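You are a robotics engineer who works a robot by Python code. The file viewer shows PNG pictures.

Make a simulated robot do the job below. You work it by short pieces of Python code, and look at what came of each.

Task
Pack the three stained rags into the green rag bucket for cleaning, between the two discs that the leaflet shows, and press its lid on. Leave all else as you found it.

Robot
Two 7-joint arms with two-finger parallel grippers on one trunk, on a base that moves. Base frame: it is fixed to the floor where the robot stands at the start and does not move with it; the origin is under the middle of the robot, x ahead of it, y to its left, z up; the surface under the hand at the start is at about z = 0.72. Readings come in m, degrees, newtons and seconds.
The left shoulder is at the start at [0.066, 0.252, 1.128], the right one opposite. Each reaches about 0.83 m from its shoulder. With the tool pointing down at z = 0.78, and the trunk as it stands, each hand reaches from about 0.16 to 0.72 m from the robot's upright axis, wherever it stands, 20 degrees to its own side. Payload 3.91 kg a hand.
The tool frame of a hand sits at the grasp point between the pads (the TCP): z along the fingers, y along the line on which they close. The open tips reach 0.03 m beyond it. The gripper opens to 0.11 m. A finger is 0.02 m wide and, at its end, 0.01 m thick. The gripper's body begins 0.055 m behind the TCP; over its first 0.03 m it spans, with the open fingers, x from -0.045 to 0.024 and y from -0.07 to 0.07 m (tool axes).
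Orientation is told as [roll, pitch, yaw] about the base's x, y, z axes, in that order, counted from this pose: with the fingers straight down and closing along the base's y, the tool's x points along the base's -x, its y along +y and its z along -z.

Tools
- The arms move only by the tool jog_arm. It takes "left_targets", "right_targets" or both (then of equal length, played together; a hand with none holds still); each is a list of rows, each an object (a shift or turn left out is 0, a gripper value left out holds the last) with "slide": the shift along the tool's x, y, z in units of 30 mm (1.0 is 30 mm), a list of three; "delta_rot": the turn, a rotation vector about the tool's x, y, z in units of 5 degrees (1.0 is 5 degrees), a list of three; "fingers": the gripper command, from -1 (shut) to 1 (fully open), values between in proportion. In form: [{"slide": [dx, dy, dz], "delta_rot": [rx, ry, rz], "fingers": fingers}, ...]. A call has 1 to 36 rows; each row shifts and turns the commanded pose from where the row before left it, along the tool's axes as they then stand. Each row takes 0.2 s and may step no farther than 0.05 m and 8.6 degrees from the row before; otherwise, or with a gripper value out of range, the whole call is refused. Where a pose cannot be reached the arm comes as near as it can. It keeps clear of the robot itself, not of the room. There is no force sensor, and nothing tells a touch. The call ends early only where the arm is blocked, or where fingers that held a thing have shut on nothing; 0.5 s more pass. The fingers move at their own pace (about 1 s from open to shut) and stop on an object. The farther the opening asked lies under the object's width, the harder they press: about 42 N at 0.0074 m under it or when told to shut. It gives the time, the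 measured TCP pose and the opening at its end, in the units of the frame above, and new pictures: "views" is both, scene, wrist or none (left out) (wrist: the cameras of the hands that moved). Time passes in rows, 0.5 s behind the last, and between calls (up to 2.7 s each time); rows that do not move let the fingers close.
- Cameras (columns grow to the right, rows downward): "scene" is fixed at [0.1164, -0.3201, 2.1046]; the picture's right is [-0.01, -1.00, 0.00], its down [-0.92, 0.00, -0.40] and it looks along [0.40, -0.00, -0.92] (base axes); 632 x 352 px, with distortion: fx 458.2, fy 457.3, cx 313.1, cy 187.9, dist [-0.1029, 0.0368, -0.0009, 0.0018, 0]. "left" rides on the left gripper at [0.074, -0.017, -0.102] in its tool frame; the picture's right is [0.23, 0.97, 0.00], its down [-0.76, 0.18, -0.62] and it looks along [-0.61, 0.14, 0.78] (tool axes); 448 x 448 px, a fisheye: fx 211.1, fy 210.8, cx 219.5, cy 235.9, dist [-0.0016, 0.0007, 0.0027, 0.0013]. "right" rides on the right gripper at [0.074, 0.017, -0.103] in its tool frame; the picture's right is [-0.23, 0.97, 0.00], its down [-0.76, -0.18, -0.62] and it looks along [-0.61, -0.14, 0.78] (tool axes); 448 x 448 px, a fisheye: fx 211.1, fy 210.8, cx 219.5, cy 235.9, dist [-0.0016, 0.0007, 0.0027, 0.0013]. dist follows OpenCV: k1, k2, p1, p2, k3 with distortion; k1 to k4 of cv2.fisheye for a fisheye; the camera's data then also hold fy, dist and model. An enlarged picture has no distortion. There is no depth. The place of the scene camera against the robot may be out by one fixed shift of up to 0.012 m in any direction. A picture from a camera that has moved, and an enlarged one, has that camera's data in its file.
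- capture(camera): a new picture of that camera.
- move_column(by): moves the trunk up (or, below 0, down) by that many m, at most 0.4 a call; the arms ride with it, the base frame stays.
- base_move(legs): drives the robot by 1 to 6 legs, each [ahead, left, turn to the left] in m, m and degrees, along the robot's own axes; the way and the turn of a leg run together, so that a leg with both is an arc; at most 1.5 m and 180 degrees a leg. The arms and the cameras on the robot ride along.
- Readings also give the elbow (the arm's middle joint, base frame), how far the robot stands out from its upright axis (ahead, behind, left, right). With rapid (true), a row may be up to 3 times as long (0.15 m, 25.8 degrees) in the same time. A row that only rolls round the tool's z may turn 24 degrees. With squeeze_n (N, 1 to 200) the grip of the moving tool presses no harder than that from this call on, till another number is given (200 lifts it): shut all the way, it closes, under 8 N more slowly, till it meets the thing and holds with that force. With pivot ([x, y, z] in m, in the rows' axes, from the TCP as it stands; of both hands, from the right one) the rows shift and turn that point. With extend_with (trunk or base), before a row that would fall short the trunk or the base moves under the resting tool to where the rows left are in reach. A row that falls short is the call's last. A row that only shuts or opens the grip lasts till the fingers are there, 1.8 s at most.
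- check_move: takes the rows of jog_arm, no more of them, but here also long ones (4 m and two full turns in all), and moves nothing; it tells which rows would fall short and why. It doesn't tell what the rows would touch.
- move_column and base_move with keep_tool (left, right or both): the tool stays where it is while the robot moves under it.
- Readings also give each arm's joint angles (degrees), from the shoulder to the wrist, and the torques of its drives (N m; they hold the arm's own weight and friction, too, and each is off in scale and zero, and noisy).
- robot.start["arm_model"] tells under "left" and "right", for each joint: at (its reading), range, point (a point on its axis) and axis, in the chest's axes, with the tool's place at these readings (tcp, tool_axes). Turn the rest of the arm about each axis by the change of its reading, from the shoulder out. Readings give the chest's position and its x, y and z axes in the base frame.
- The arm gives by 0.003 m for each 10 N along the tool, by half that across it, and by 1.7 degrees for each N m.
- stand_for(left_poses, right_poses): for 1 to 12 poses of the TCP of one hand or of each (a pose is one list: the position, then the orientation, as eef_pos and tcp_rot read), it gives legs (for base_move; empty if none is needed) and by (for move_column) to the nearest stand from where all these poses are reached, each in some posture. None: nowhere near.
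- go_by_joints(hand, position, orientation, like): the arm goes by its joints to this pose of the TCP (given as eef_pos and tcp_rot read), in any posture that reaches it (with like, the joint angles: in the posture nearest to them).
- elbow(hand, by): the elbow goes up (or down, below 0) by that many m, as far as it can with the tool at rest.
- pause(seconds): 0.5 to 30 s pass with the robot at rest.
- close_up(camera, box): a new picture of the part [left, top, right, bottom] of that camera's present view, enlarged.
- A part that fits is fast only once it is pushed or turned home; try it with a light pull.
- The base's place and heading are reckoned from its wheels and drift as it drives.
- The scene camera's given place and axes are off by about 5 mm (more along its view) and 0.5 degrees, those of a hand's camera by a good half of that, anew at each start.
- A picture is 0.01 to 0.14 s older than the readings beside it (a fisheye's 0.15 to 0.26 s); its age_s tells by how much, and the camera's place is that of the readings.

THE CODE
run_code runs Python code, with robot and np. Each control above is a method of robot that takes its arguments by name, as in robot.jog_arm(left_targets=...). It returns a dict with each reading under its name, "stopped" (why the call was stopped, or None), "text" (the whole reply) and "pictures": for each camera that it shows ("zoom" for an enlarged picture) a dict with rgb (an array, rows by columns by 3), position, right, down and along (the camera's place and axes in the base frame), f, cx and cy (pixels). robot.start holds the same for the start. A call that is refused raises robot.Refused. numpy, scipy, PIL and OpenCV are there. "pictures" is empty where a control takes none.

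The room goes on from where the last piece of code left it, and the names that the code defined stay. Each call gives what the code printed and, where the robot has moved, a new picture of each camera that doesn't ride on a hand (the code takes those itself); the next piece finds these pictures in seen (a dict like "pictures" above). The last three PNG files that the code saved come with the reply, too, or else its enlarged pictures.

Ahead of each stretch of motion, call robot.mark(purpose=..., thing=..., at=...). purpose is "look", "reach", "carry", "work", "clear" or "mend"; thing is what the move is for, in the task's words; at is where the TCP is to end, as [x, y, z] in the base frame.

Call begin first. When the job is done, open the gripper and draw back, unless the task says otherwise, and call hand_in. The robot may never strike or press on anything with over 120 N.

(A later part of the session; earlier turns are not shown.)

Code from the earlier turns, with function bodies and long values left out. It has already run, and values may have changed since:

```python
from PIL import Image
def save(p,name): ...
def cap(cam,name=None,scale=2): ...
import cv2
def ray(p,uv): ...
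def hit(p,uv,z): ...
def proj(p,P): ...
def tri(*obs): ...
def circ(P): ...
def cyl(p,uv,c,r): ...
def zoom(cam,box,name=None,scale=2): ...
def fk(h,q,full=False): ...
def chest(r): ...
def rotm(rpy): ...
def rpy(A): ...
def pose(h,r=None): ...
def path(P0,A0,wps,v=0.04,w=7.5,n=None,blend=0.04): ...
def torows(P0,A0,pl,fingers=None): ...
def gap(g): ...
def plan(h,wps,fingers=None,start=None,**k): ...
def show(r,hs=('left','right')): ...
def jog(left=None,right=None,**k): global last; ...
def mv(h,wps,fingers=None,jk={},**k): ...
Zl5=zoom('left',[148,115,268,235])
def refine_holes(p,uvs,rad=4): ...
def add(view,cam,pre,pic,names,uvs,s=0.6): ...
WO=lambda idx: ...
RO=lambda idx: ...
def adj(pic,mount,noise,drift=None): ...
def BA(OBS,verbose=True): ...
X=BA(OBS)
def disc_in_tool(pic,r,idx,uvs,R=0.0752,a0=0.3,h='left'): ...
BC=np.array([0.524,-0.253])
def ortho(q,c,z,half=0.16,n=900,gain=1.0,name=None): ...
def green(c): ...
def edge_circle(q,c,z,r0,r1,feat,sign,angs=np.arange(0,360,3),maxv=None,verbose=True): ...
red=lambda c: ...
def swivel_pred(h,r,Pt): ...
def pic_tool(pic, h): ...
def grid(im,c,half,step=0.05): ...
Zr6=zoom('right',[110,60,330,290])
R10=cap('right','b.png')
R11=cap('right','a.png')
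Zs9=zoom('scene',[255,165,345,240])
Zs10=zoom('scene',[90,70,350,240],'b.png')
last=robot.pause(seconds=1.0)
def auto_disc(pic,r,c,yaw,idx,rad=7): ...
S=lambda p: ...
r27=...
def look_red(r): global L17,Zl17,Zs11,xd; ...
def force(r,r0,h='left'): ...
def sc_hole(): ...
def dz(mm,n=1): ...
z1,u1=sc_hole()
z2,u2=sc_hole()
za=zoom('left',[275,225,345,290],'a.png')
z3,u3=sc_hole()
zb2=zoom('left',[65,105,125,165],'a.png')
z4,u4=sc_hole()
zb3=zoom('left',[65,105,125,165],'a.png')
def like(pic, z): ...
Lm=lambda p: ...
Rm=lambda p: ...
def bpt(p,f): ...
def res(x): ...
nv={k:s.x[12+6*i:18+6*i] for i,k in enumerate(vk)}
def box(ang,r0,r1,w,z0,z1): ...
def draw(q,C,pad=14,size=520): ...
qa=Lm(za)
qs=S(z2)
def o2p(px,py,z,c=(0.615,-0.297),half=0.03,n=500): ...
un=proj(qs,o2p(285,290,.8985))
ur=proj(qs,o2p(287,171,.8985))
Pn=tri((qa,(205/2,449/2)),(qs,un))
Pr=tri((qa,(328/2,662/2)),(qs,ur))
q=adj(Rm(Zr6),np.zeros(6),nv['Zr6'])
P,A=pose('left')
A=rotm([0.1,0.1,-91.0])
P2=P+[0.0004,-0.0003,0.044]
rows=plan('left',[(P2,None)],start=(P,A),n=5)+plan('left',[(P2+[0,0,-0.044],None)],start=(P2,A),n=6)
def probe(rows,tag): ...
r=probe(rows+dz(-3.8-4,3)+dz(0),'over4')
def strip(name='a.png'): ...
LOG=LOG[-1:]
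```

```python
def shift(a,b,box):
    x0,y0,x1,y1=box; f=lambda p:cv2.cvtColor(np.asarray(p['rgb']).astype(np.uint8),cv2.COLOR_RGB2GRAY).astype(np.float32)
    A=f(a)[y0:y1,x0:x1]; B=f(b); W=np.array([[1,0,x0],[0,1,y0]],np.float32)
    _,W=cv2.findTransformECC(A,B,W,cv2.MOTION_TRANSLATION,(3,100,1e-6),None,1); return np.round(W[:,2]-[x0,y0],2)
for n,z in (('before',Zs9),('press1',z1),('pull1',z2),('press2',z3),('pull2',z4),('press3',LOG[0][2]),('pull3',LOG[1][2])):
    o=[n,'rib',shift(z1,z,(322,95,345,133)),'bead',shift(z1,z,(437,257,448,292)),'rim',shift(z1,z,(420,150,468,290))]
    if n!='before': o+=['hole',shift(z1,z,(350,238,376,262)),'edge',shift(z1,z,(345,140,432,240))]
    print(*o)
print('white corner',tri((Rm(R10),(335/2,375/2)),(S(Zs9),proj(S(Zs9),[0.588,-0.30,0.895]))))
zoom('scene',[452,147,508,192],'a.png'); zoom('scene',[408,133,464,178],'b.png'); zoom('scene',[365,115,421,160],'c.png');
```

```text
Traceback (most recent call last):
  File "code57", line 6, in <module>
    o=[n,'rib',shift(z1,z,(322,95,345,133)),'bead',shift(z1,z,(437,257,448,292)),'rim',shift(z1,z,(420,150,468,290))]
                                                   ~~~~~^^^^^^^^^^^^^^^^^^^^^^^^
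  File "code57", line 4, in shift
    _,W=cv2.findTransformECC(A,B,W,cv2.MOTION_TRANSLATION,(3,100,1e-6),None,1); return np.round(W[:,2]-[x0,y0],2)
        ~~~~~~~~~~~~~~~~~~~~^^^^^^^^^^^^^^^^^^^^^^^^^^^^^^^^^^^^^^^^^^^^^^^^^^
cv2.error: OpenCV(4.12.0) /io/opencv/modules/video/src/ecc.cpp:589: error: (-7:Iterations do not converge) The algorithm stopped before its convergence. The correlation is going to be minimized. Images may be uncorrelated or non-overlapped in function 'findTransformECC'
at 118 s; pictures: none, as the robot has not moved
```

```python
def shift(a,b,box,m=6,k=6):
    x0,y0,x1,y1=box; up=lambda im:cv2.resize(np.asarray(im).astype(np.float32),None,fx=k,fy=k,interpolation=cv2.INTER_CUBIC)
    R_=cv2.matchTemplate(up(b['rgb'][y0-m:y1+m,x0-m:x1+m]),up(a['rgb'][y0:y1,x0:x1]),cv2.TM_CCOEFF_NORMED); _,mx,_,l=cv2.minMaxLoc(R_); return np.round(np.array(l)/k-m,2)
for n,z in (('before',Zs9),('press1',z1),('pull1',z2),('press2',z3),('pull2',z4),('press3',LOG[0][2]),('pull3',LOG[1][2])):
    o=[n,'rib',shift(z1,z,(322,95,345,133)),'bead',shift(z1,z,(437,257,448,292)),'rim',shift(z1,z,(440,150,468,255))]
    if n!='before': o+=['hole',shift(z1,z,(350,238,376,262)),'edge',shift(z1,z,(345,140,410,200))]
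    print(*o)
print('white corner',tri((Rm(R10),(335/2,375/2)),(S(Zs9),proj(S(Zs9),[0.588,-0.30,0.895]))))
zoom('scene',[452,147,508,192],'a.png'); zoom('scene',[408,133,464,178],'b.png'); zoom('scene',[365,115,421,160],'c.png');
```

```text
before rib [-1.17  6.  ] bead [-6. -6.] rim [ 4. -6.]
press1 rib [0. 0.] bead [0. 0.] rim [0. 0.] hole [0. 0.] edge [0. 0.]
pull1 rib [-0.17  0.  ] bead [0. 0.] rim [-0.17  0.17] hole [-1.67 -3.  ] edge [-1.33 -3.  ]
press2 rib [0. 0.] bead [0. 0.] rim [0.   0.17] hole [0.33 1.17] edge [-0.17  0.  ]
pull2 rib [-0.67  0.17] bead [-0.17  0.  ] rim [-0.5   0.33] hole [-1.33 -0.67] edge [-1.67 -2.  ]
press3 rib [-0.33  0.  ] bead [0. 0.] rim [-0.33  0.33] hole [0.   1.17] edge [-0.33  0.17]
pull3 rib [-0.33  0.  ] bead [-0.17  0.  ] rim [-0.33  0.33] hole [ 0.33 -0.67] edge [-0.17 -2.  ]
white corner (array([ 0.6205, -0.2982,  0.8126]), [0.0007, 0.0007])
at 118 s; pictures: a.png, b.png, c.png
```

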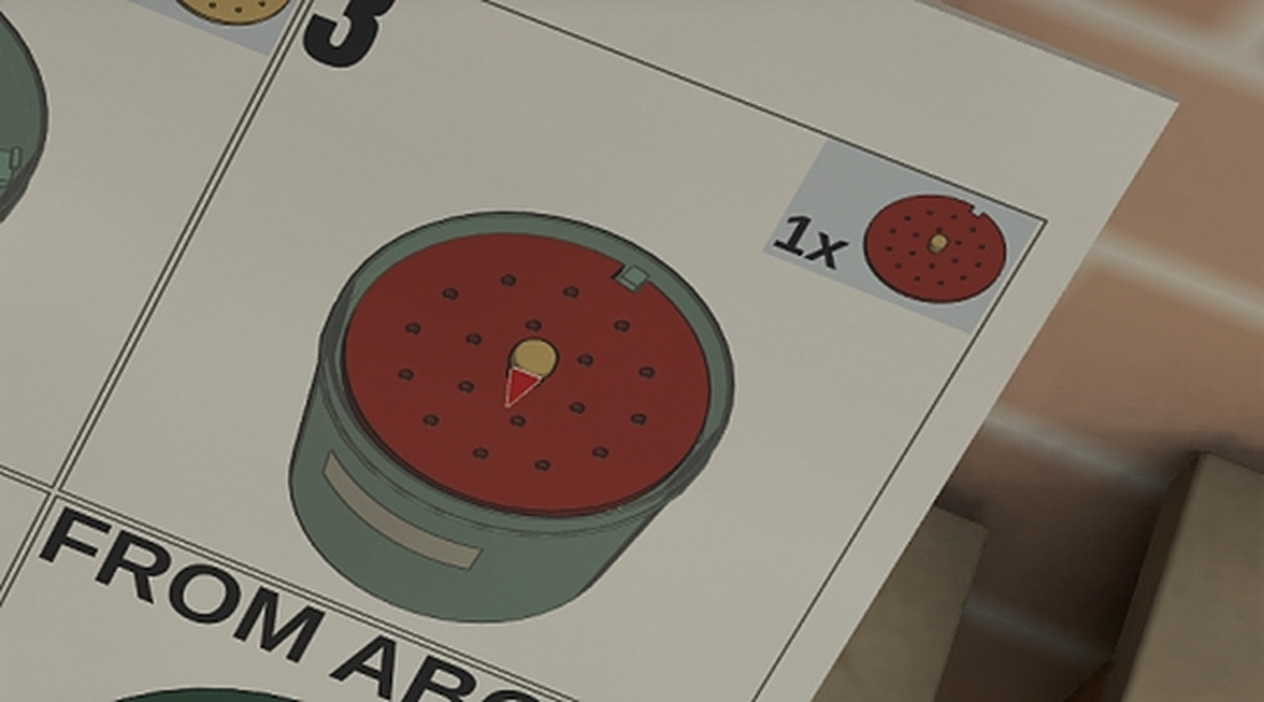

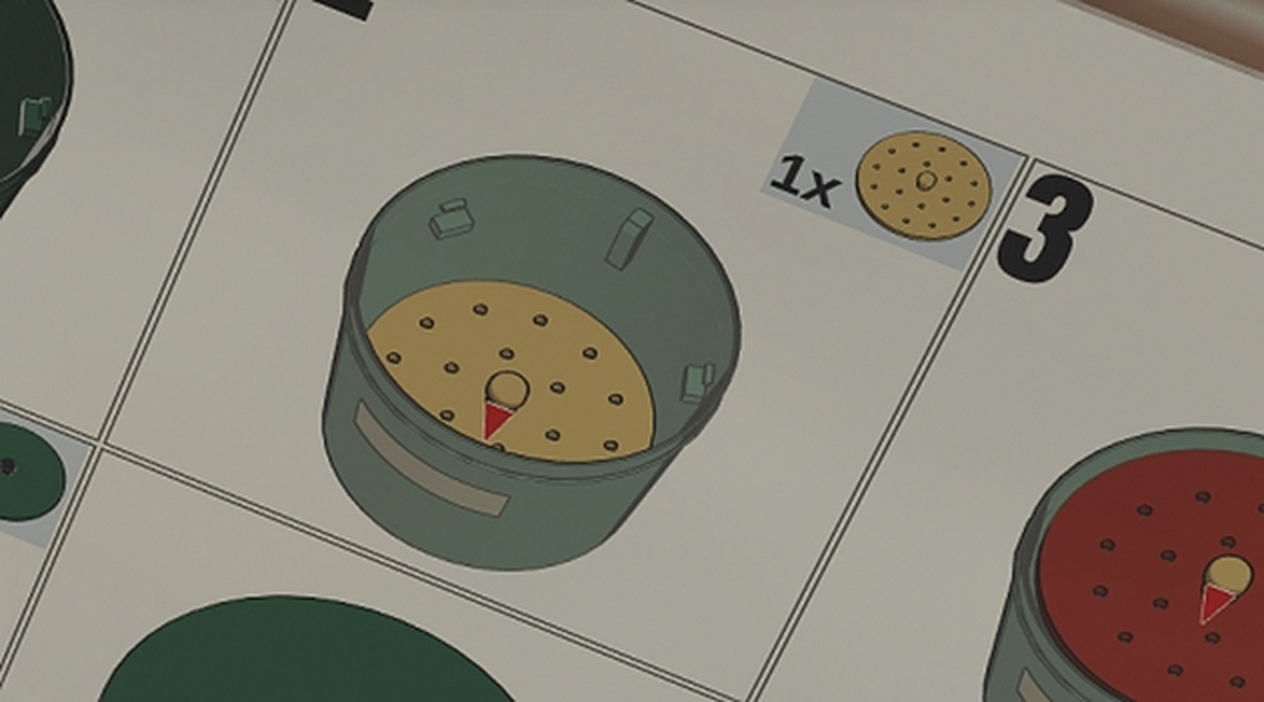

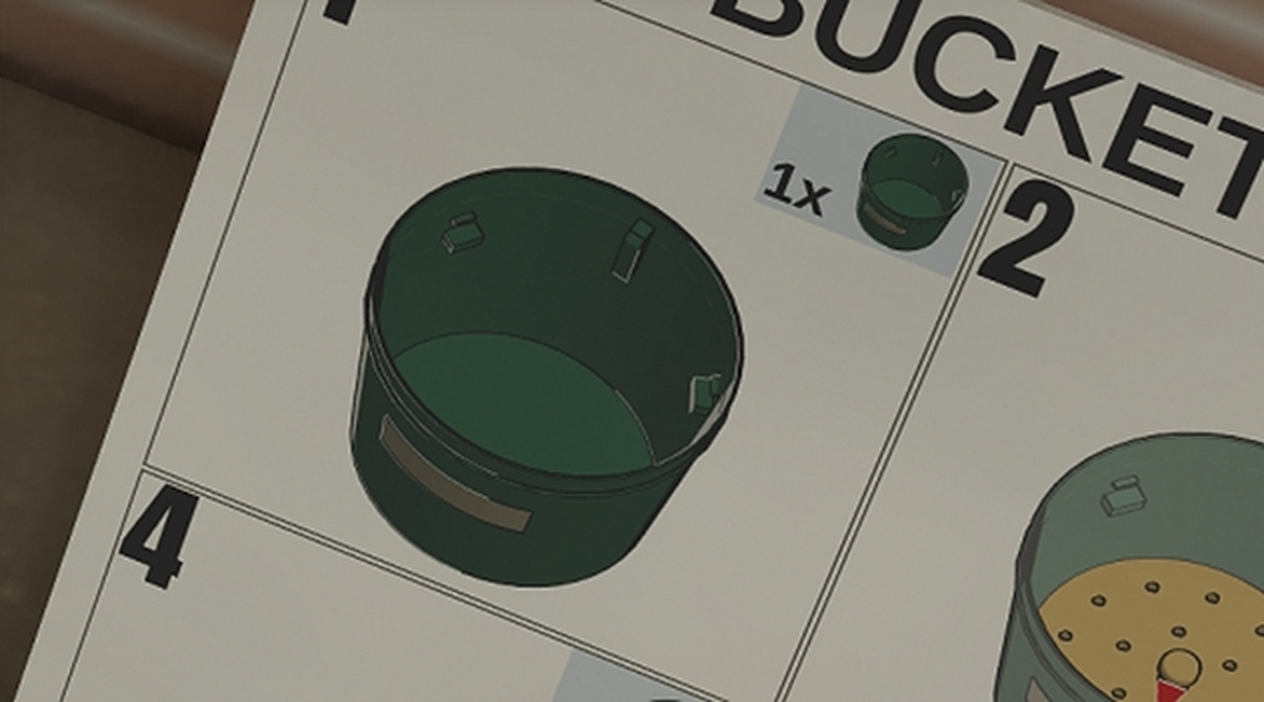

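```python
def crop(p,b,k=8,g=0.55):
    im=(255*(np.asarray(p['rgb'])[b[1]:b[3],b[0]:b[2]]/255.)**g).astype(np.uint8); return cv2.resize(im,None,fx=k,fy=k,interpolation=cv2.INTER_CUBIC)
c=(0.532,-0.368)
ims=[grid(ortho(S(p),c,0.896,half=0.022,n=400,gain=1.9),c,0.022,0.02) for p in (Zs9,z1,z3,LOG[0][2])]
ims2=[grid(ortho(S(p),c,0.896,half=0.022,n=400,gain=1.9),c,0.022,0.02) for p in (Zs10,z2,z4,LOG[1][2])]
Image.fromarray(np.vstack([np.hstack(ims),np.hstack(ims2)])).save('a.png')
```

```text
at 118 s; pictures: a.png
```

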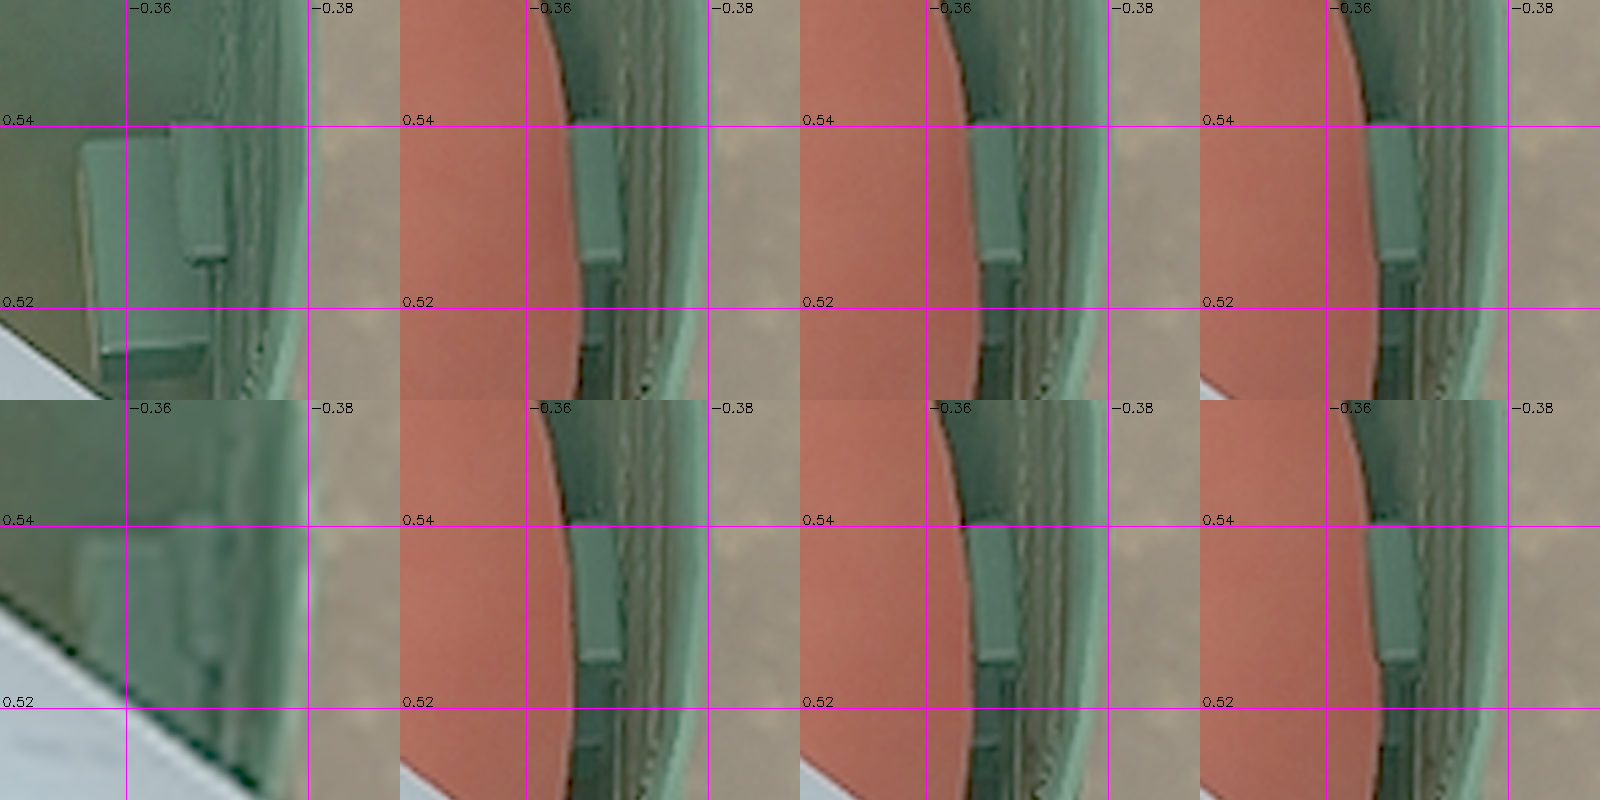

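```python
LOG=[]; robot.mark(purpose='work',thing='red disc',at=[0.523,-0.254,0.94])
for i in range(4):
    r=probe(dz(3,1),'up%d'%i); sh=shift(z1,LOG[-1][2],(322,95,345,120)); print('   bucket',sh)
    if force(r,r27)[2]>4 or abs(sh[1])>0.9: break
strip()
```

```text
t 118.1 stopped None chest [0.172, -0.1001, 1.2621] base [0.1826, -0.1076, -30.6]
left [0.5227, -0.2535, 0.9309] [0.2, 0.3, -90.9] gap 0.0268 elbow [0.6347, 0.0116, 1.2284] 
   q [93.8, 18.8, -110.0, 104.9, -99.1, 70.9, -152.2] tau [18.18, -0.59, 9.52, 0.95, 0.03, -0.09, -0.02]
up0 force [0.211  0.8095 1.1013] hole [ 0.4532 -3.6571] z [ 0.5233 -0.2544  0.9311]
   bucket [-0.17 -0.17]
t 118.7 stopped None chest [0.172, -0.1001, 1.262] base [0.1826, -0.1076, -30.6]
left [0.5225, -0.2535, 0.9355] [0.1, 0.4, -91.0] gap 0.0268 elbow [0.6329, 0.0133, 1.2322] 
   q [94.1, 18.9, -109.8, 105.2, -98.8, 71.2, -152.2] tau [18.24, -0.74, 9.88, 0.66, 0.1, -0.03, -0.06]
up1 force [ 0.3595 -0.009   1.0567] hole [ 0.4006 -4.4835] z [ 0.5232 -0.253   0.9329]
   bucket [-0.17 -0.17]
t 119.2 stopped None chest [0.172, -0.1, 1.262] base [0.1826, -0.1075, -30.6]
left [0.5218, -0.2533, 0.9371] [0.1, 0.4, -91.0] gap 0.0268 elbow [0.6383, 0.0139, 1.2313] 
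   q [94.3, 19.1, -109.7, 105.6, -98.6, 71.3, -152.0] tau [18.1, -1.35, 9.67, 1.03, 0.04, 0.03, 0.0]
up2 force [-0.594  -0.0994  0.8701] hole [-1.3495 -5.5993] z [ 0.5218 -0.2525  0.9353]
   bucket [-0.33  0.17]
t 120.3 stopped None chest [0.172, -0.1001, 1.262] base [0.1826, -0.1076, -30.6]
left [0.5229, -0.2535, 0.9416] [0.1, 0.4, -90.9] gap 0.0268 elbow [0.6349, 0.0129, 1.2369] 
   q [94.7, 19.1, -109.3, 105.6, -98.0, 71.7, -152.3] tau [18.11, -0.49, 9.68, 1.38, 0.07, 0.05, -0.11]
up3 force [-0.3804  1.8616  2.1315] hole [ 0.2504 -7.5386] z [ 0.5234 -0.2533  0.9406]
   bucket [-0.17 -0.17]
at 120 s; pictures: scene, a.png
```

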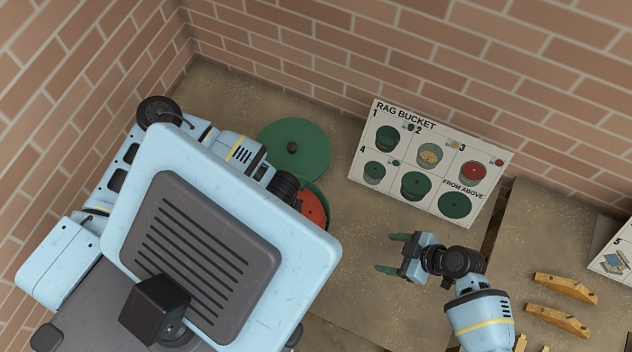

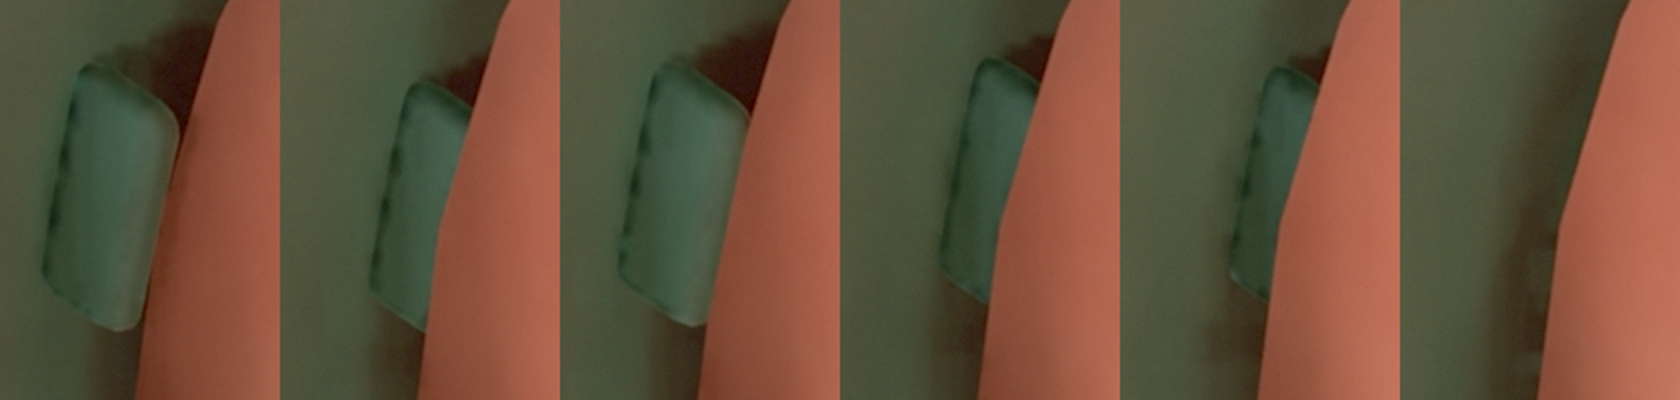

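```python
LOG=[]; robot.mark(purpose='work',thing='red disc',at=[0.523,-0.254,0.927])
P,A=pose('left'); A=rotm([0.1,0.3,-90.95]); A2=rotm([0.1,0.2,-90.7])
P2=P+[0,0,0.075]
rows=plan('left',[(P2,A2)],start=(P,A),n=5)+plan('left',[(P,None)],start=(P2,A2),n=6)
r=probe(rows+dz(-13.6-6,4)+dz(0),'over6')
f=force(r,r27)[2]
if r['stopped'] is None and r['left_eef_pos'][2]<0.934:
    probe(dz(-f/2.4+1.8,3)+dz(0),'pull')
strip()
```

```text
t 123.7 stopped None chest [0.1717, -0.0998, 1.2619] base [0.1826, -0.1075, -30.6]
left [0.5226, -0.2541, 0.9267] [0.1, 0.1, -90.9] gap 0.0268 elbow [0.6326, 0.0127, 1.2275] 
   q [93.3, 18.9, -110.3, 104.7, -99.5, 70.4, -152.3] tau [13.79, -0.73, 5.55, 0.54, -0.2, -0.13, 0.03]
over6 force [  0.0766   0.3097 -11.6043] hole [-0.8121 -0.7779] z [ 0.5238 -0.2527  0.925 ]
t 124.6 stopped None chest [0.1708, -0.1016, 1.2614] base [0.1826, -0.1076, -30.6]
left [0.5226, -0.2541, 0.9267] [0.1, 0.1, -90.9] gap 0.0268 elbow [0.6354, 0.015, 1.2214] 
   q [93.5, 19.0, -110.2, 105.0, -99.6, 70.5, -152.1] tau [19.2, -0.42, 10.39, 0.58, -0.01, 0.23, -0.14]
pull force [1.0574 0.6445 3.4594] hole [-0.833  -0.7152] z [ 0.5238 -0.2527  0.925 ]
at 125 s; pictures: scene, a.png
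```

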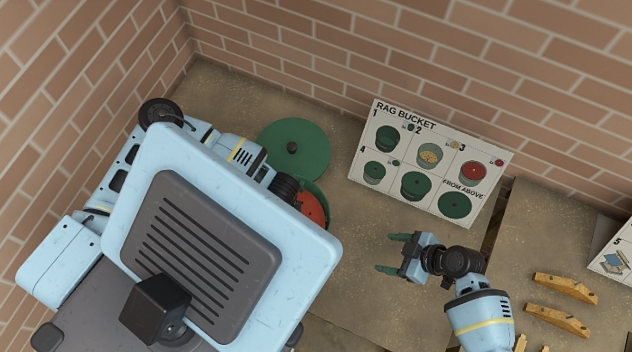

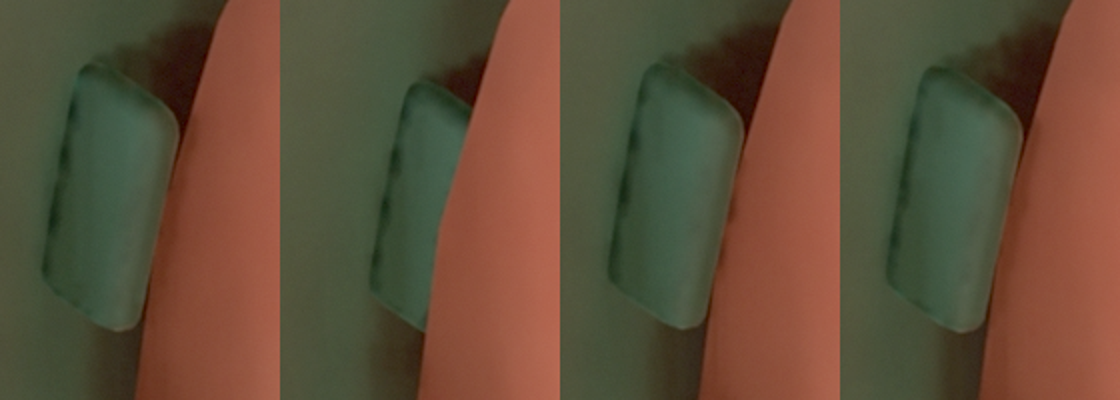

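```python
z=LOG[-1][2]; print('rim',shift(z1,z,(440,150,468,255)),'edge',shift(z1,z,(345,140,410,200)))
robot.mark(purpose='clear',thing='red disc',at=[0.523,-0.254,1.02])
jog(left=dz(-3.5,1)+[{'fingers':gap(0.075)}])
P,A=pose('left')
r33=jog(left=plan('left',[(P+[0,0,0.05],None),([0.524,-0.254,1.03],[0,0,-80])],v=0.035)+dz(0))
L18=cap('left','a.png'); z5=zoom('scene',[255,160,345,235],'b.png')
print('rim',shift(z1,z5,(440,150,468,255)),'hole',shift(z,z5,(350,238,376,262)))
print(robot.check_move(left_targets=plan('left',[([0.76,-0.26,1.03],[0,0,-30]),([0.832,-0.265,0.86],None),([0.832,-0.265,0.765],None)]))['text'])
ortho(adj(Zl5,X['left'],X['vL2']),(0.832,-0.265),0.733,half=0.16,n=600,name='c.png')
for zz in (0.73,0.735,0.74): edge_circle(adj(Zl5,X['left'],X['vL2']),(0.832,-0.265),zz,0.12,0.145,red,1)
```

```text
rim [-0.5   0.17] edge [-0.83 -0.83]
t 125.5 stopped None chest [0.1714, -0.1021, 1.2601] base [0.1827, -0.1075, -30.6]
left [0.5234, -0.254, 0.9269] [0.0, -0.1, -91.1] gap 0.0746 elbow [0.6367, 0.0123, 1.224] 
   q [93.3, 19.0, -110.2, 104.7, -99.7, 70.3, -152.3] tau [14.57, -1.27, 7.65, 0.55, 0.3, -0.4, -0.1]
t 127.1 stopped None chest [0.1719, -0.1024, 1.2598] base [0.1826, -0.1075, -30.6]
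left [0.5227, -0.2539, 1.0285] [0.2, 0.0, -79.8] gap 0.075 elbow [0.6396, 0.0255, 1.2851] 
   q [103.3, 21.3, -103.3, 110.2, -88.9, 77.8, -141.1] tau [16.28, -0.89, 8.95, -1.11, -0.07, -0.11, -0.08]
rim [-0.5   0.17] hole [0.   0.17]
left hand would fall short: row 12, 13, 14, 15, 16 (row 12: the arm is stretched; short by 0.02 m and 0.0 degrees; the last pose is in reach with the trunk moved by -0.15 m; with extend_with the robot looks for a place from which the rows are in reach)
z 0.73 c [ 0.8336 -0.2647] r 0.1318 sd 0.0004 n 85/120
z 0.735 c [ 0.8316 -0.2638] r 0.1304 sd 0.0004 n 85/120
z 0.74 c [ 0.8296 -0.2629] r 0.1290 sd 0.0004 n 82/120
at 127 s; pictures: scene, a.png, b.png, c.png
```

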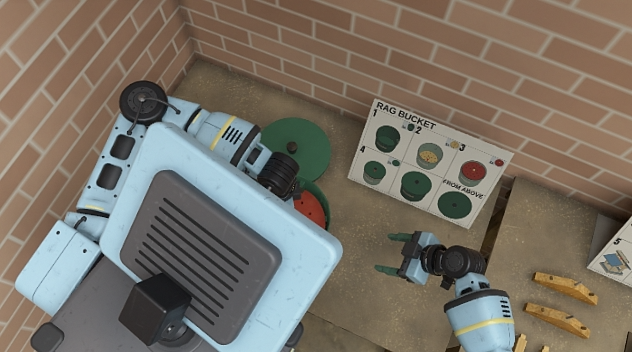

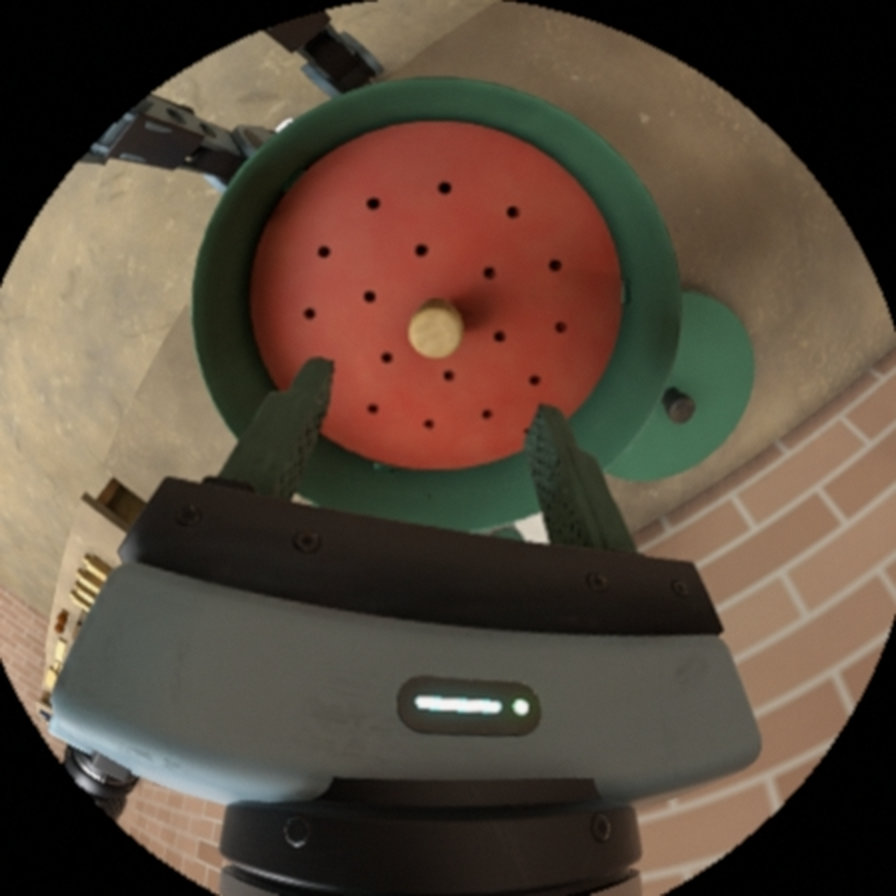

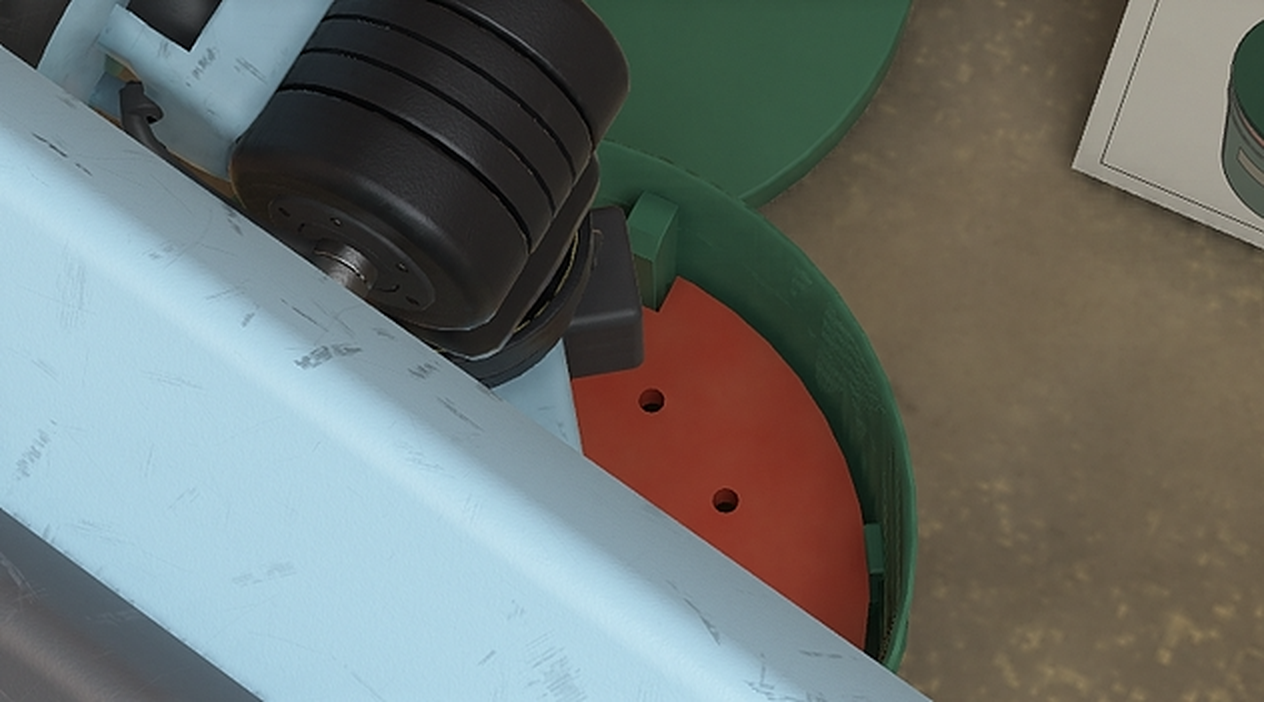

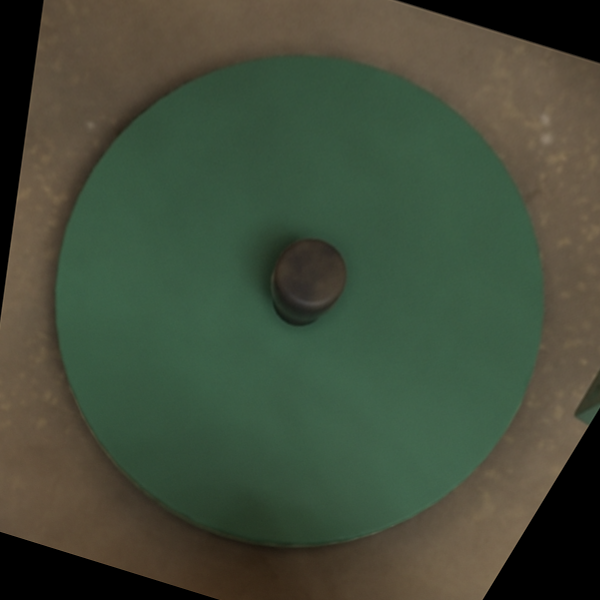

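```python
cp,cR=chest(last); q=Rm(R11)
def onplane(uv,y):
    d=cR.T@ray(q,uv)[0]; o=cR.T@(q['position']-cp); return o+d*(y-o[1])/d[1]
c0p,c0R=chest(robot.start)
for w in (0.10,0.12,0.14,0.16):
    a=onplane((688/2,385/2),w); b=onplane((822/2,285/2),-w); print(w,a,b,'lowered',c0p+c0R@a)
for uv in ((806,455),(745,312)):
    hnd=onplane(np.array(uv)/2,0); print('mid',hnd,'lowered',c0p+c0R@hnd)
print('bucket near rim',np.linalg.norm(BC-[0.1826,-0.1075])-0.13)
```

```text
0.1 [ 0.1417  0.1    -0.3103] [ 0.0662 -0.1    -0.3584] lowered [0.0302 0.1001 0.7953]
0.12 [ 0.1296  0.12   -0.3168] [ 0.0931 -0.12   -0.3435] lowered [0.0164 0.1201 0.7952]
0.14 [ 0.1174  0.14   -0.3233] [ 0.1199 -0.14   -0.3286] lowered [0.0026 0.1401 0.795 ]
0.16 [ 0.1053  0.16   -0.3298] [ 0.1468 -0.16   -0.3136] lowered [-0.0112  0.1601  0.7949]
mid [ 0.0451 -0.     -0.204 ] lowered [-0.0063  0.0001  0.9342]
mid [ 0.1008  0.     -0.3693] lowered [-0.0334  0.0001  0.7619]
bucket near rim 0.24111212591344955
at 127 s; pictures: none, as the robot has not moved
```

```python
rows=plan('left',[([0.80,-0.263,1.0],[0,0,-40])],fingers=gap(0.085),v=0.042)
c=robot.check_move(left_targets=rows); print(c['text'])
if 'every row' in c['text']:
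    robot.mark(purpose='reach',thing='lid',at=[0.832,-0.265,0.766])
    jog(left=rows)
    last=robot.move_column(by=-0.115); show(last); r34=last
    L19=cap('left','a.png'); zoom('right',[90,100,330,290],'b.png'); Zs12=zoom('scene',[245,110,340,190])
    for zz in (0.73,0.735,0.74): edge_circle(Lm(L19),(0.832,-0.265),zz,0.115,0.145,red,1)
```

```text
every row is in reach
t 129.2 stopped None chest [0.1718, -0.1026, 1.2598] base [0.1826, -0.1076, -30.6]
left [0.8006, -0.2619, 1.0] [-0.1, 0.3, -40.0] gap 0.0854 elbow [0.628, -0.0083, 1.2389] 
   q [95.1, 15.1, -100.9, 46.2, -83.5, 80.4, -158.8] tau [23.08, -0.44, 6.21, 0.01, -0.07, -0.17, 0.01]
t 131.2 stopped None chest [0.2234, -0.1329, 1.1437] base [0.1826, -0.1075, -30.6]
left [0.8005, -0.2618, 0.8861] [0.2, 0.3, -40.1] gap 0.0854 elbow [0.6952, 0.0263, 1.093] 
   q [109.5, 27.1, -87.4, 72.2, -96.2, 87.5, -144.4] tau [20.76, 0.94, 8.26, 1.26, -0.05, -0.02, -0.07]
right [0.3988, -0.5187, 0.9157] [0.0, -45.3, 64.8] gap 0.0752 elbow [0.0353, -0.6638, 1.0201] 
   q [54.7, 67.7, -32.8, 119.9, 109.3, -71.5, -59.2] tau [9.23, 10.09, 6.92, 2.45, 0.81, 0.33, -0.03]
z 0.73 c [ 0.8309 -0.2663] r 0.1329 sd 0.0006 n 74/117
z 0.735 c [ 0.8289 -0.2656] r 0.1305 sd 0.0006 n 73/117
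z 0.74 c [ 0.8274 -0.2645] r 0.1278 sd 0.0007 n 82/115
at 131 s; pictures: scene, a.png, b.png
```

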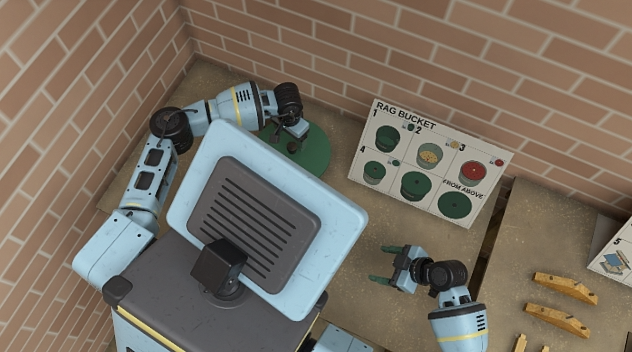

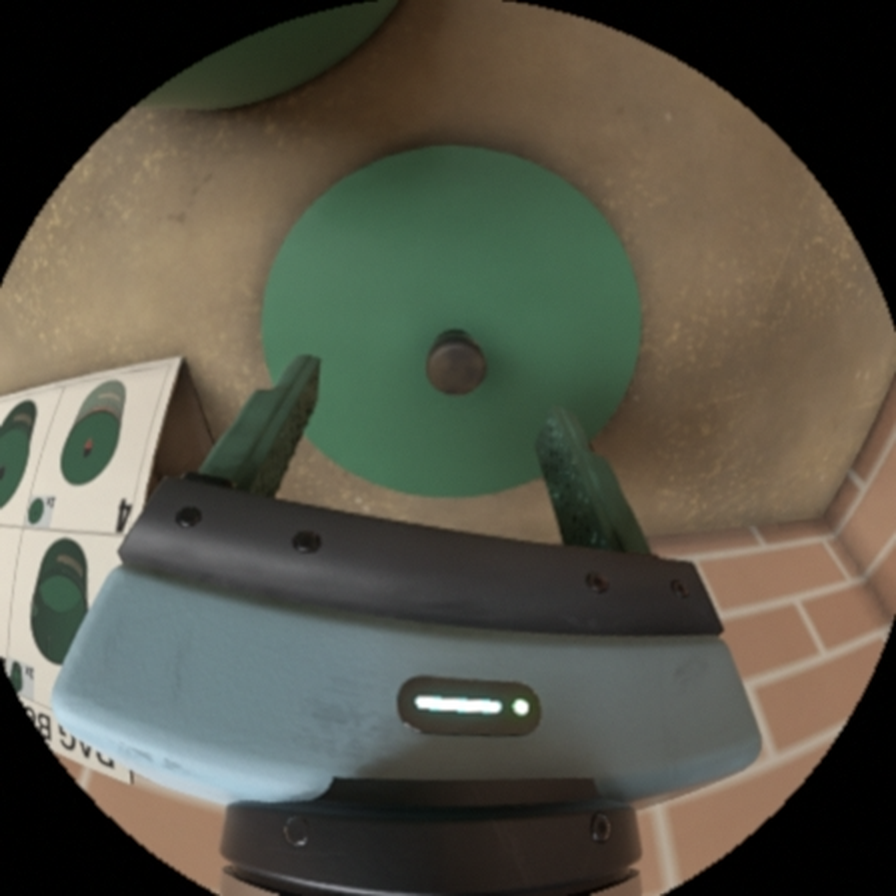

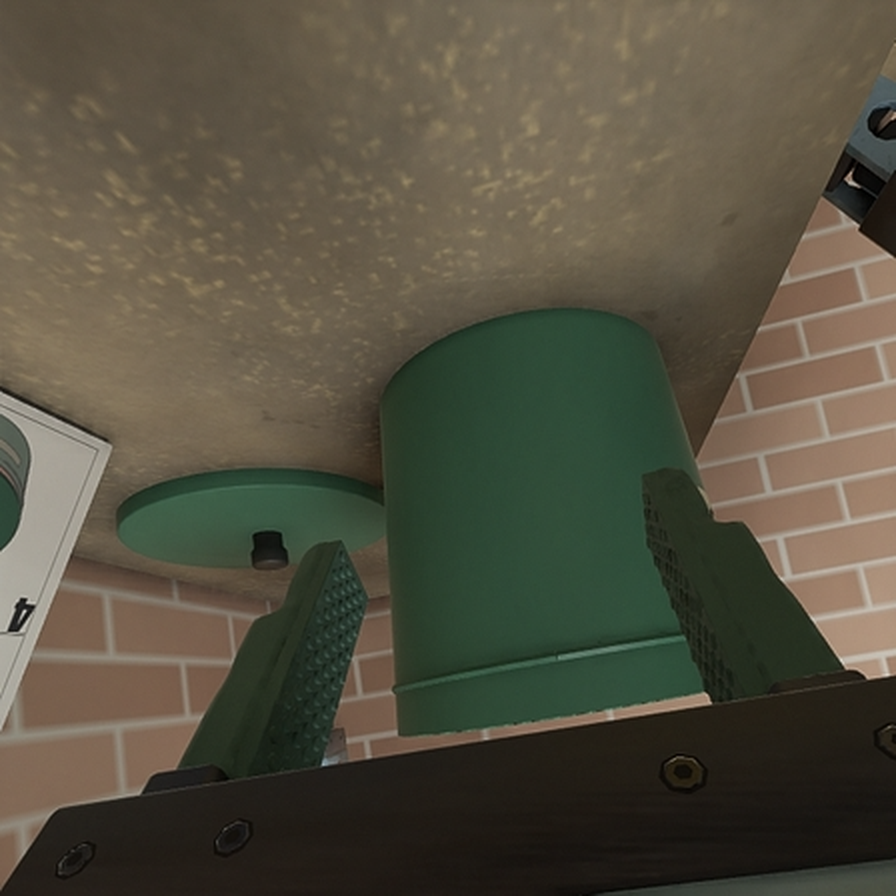

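```python
r35=jog(left=plan('left',[([0.829,-0.2655,0.815],[0,0,-35])],v=0.03)+dz(0))
L20=cap('left','a.png'); Zl20=zoom('left',[85,45,355,280],'b.png'); Zr20=zoom('right',[95,150,195,235],'c.png')
for zz in (0.733,0.736,0.739): edge_circle(Lm(Zl20),(0.829,-0.265),zz,0.115,0.145,green,-1)
```

```text
t 132.8 stopped None chest [0.2234, -0.1328, 1.1437] base [0.1826, -0.1076, -30.6]
left [0.8281, -0.2659, 0.8138] [0.2, -0.3, -34.7] gap 0.0854 elbow [0.6841, 0.0034, 1.0594] 
   q [103.5, 22.4, -88.8, 59.0, -99.0, 80.1, -146.9] tau [21.67, 0.31, 7.33, 1.33, -0.12, -0.15, 0.03]
z 0.733 c [ 0.8297 -0.2651] r 0.1297 sd 0.0002 n 88/109
z 0.736 c [ 0.8286 -0.2646] r 0.1277 sd 0.0003 n 88/109
z 0.739 c [ 0.8273 -0.264 ] r 0.1255 sd 0.0003 n 89/101
at 133 s; pictures: scene, a.png, b.png, c.png
```

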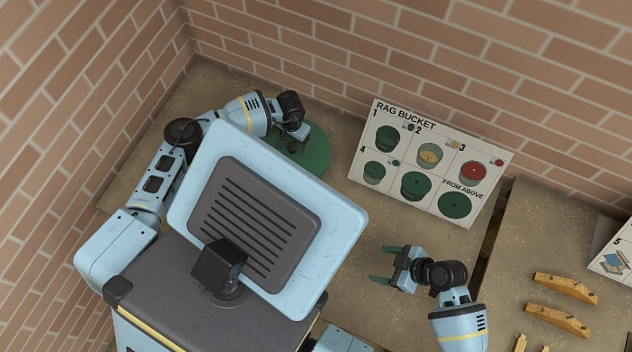

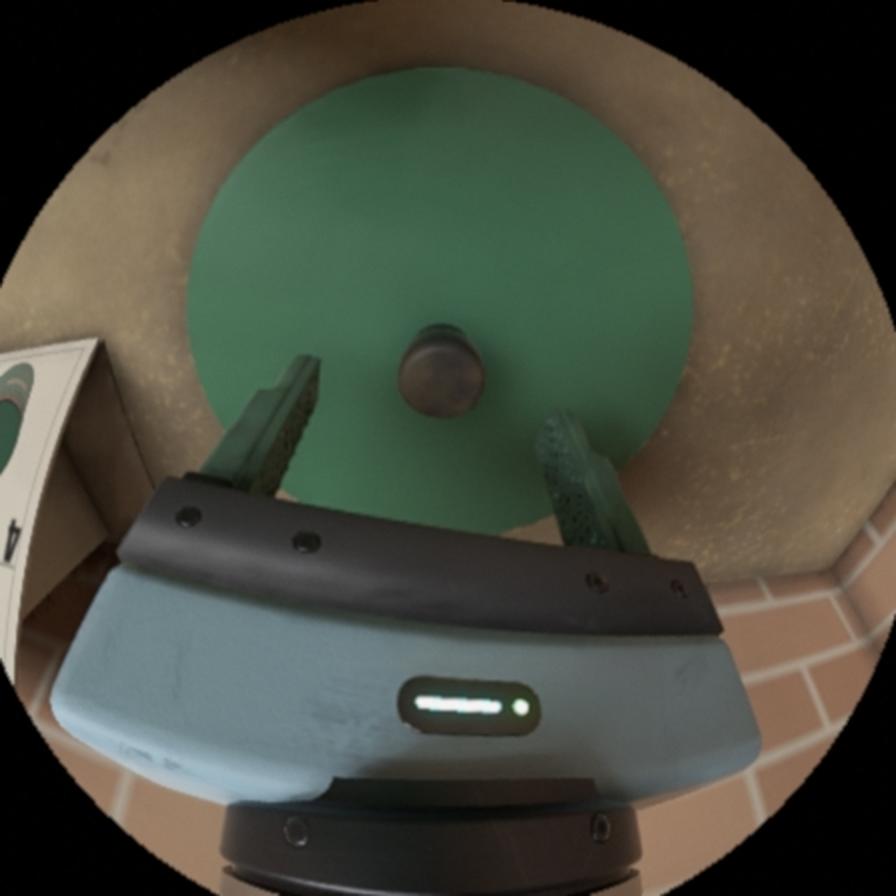

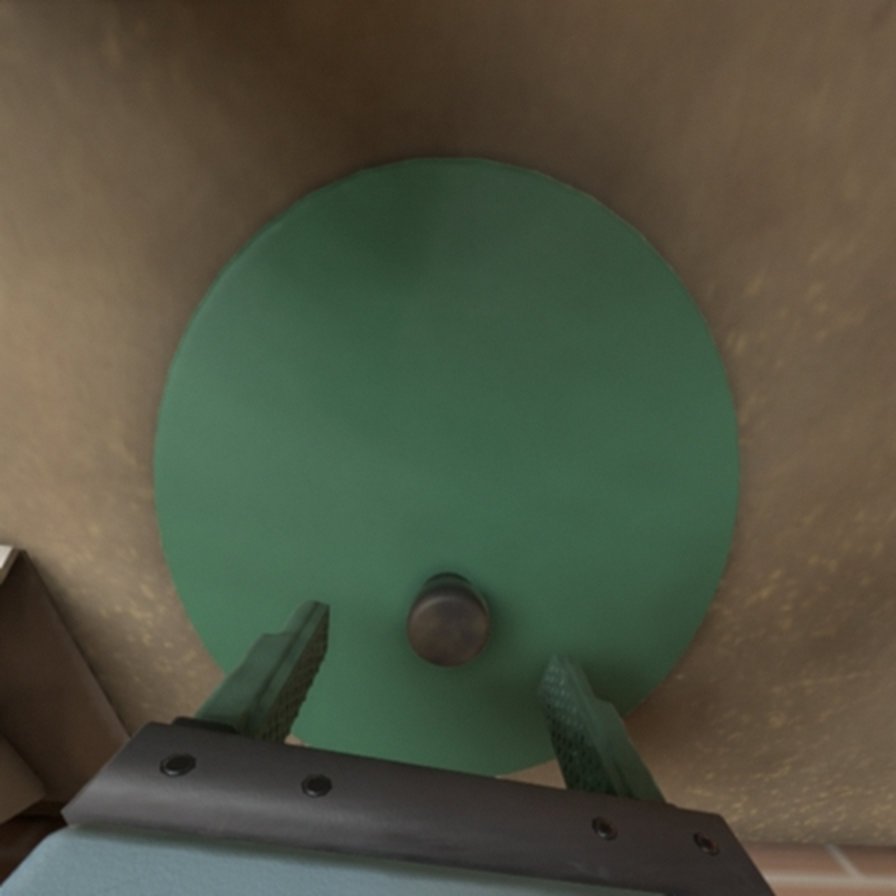

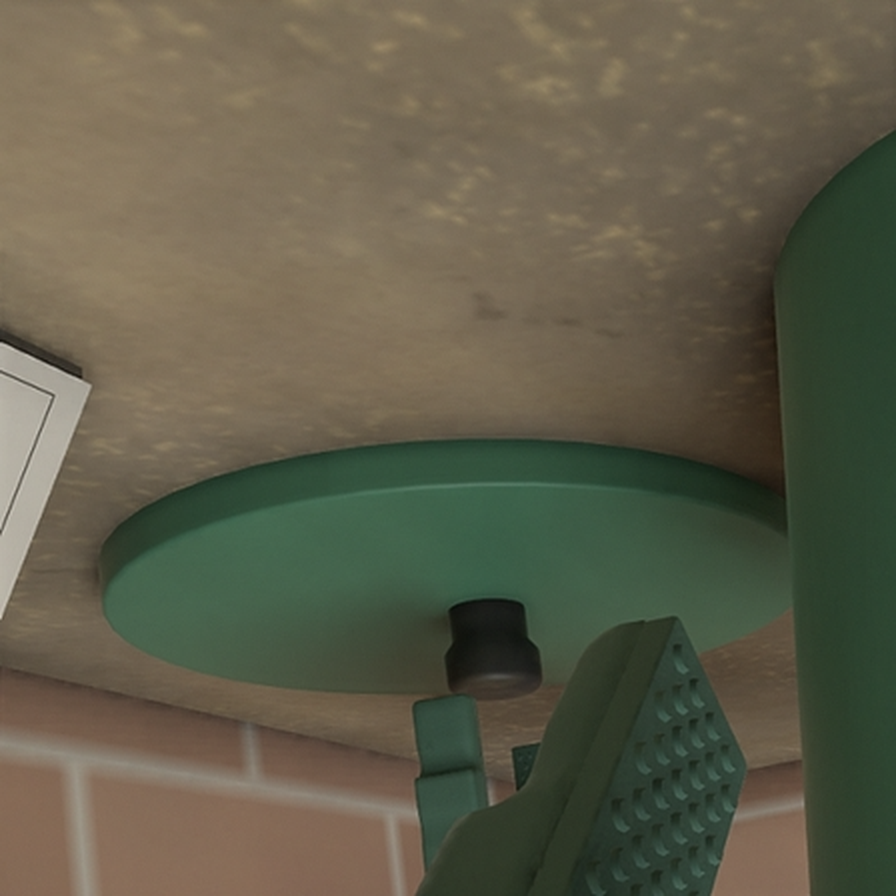

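```python
Pp,Ap=pic_tool(Zl20,'left'); P,A=pose('left'); print(Pp,rpy(Ap))
T=np.r_[P[:2]+np.array([0.8297,-0.2651])-Pp[:2],0.7662]
A0=rotm((np.array(last['left_tcp_rot'])+rpy(Ap))/2)
r36=jog(left=plan('left',[(T,[0,0,-35])],start=(P,A0),v=0.025,fingers=gap(0.07))+dz(0))
cc,rr,_=edge_circle(Lm(zoom('left',[85,45,355,280])),(0.829,-0.265),0.733,0.115,0.145,green,-1)
if r36['stopped'] is None and np.linalg.norm(cc-[0.8297,-0.2651])<0.005:
    r36=jog(left=[{'fingers':-1}])
L21=cap('left','a.png'); Zl21=zoom('left',[85,45,355,280],'b.png'); zoom('right',[95,150,195,235],'c.png')
print(pic_tool(Zl21,'left')[0])
for zz in (0.731,0.733,0.735): edge_circle(Lm(L21),(0.829,-0.265),zz,0.115,0.145,green,-1)
```

```text
[ 0.8291 -0.2659  0.8118] [  0.1223  -0.1896 -34.724 ]
t 134.0 stopped None chest [0.2234, -0.1328, 1.1437] base [0.1826, -0.1075, -30.6]
left [0.83, -0.2637, 0.7654] [-0.1, 0.2, -35.3] gap 0.0706 elbow [0.674, -0.0095, 1.0367] 
   q [99.5, 19.6, -89.5, 52.5, -99.7, 75.8, -150.7] tau [21.66, -0.84, 7.12, 1.23, -0.13, -0.2, 0.03]
z 0.733 c [ 0.8297 -0.2639] r 0.1285 sd 0.0003 n 51/57
t 134.9 stopped None chest [0.2234, -0.1329, 1.1437] base [0.1826, -0.1075, -30.6]
left [0.8294, -0.2658, 0.767] [0.0, 0.2, -35.3] gap 0.0348 elbow [0.674, -0.0095, 1.0367] 
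   q [99.5, 19.5, -89.5, 52.3, -99.8, 75.9, -150.7] tau [21.84, 0.54, 6.04, 1.3, -0.1, 0.01, 0.06]
[ 0.8312 -0.2648  0.7654]
z 0.731 c [ 0.831  -0.2664] r 0.1321 sd 0.0003 n 73/76
z 0.733 c [ 0.8301 -0.266 ] r 0.1303 sd 0.0003 n 73/76
z 0.735 c [ 0.8291 -0.2656] r 0.1285 sd 0.0003 n 74/75
at 135 s; pictures: scene, a.png, b.png, c.png
```

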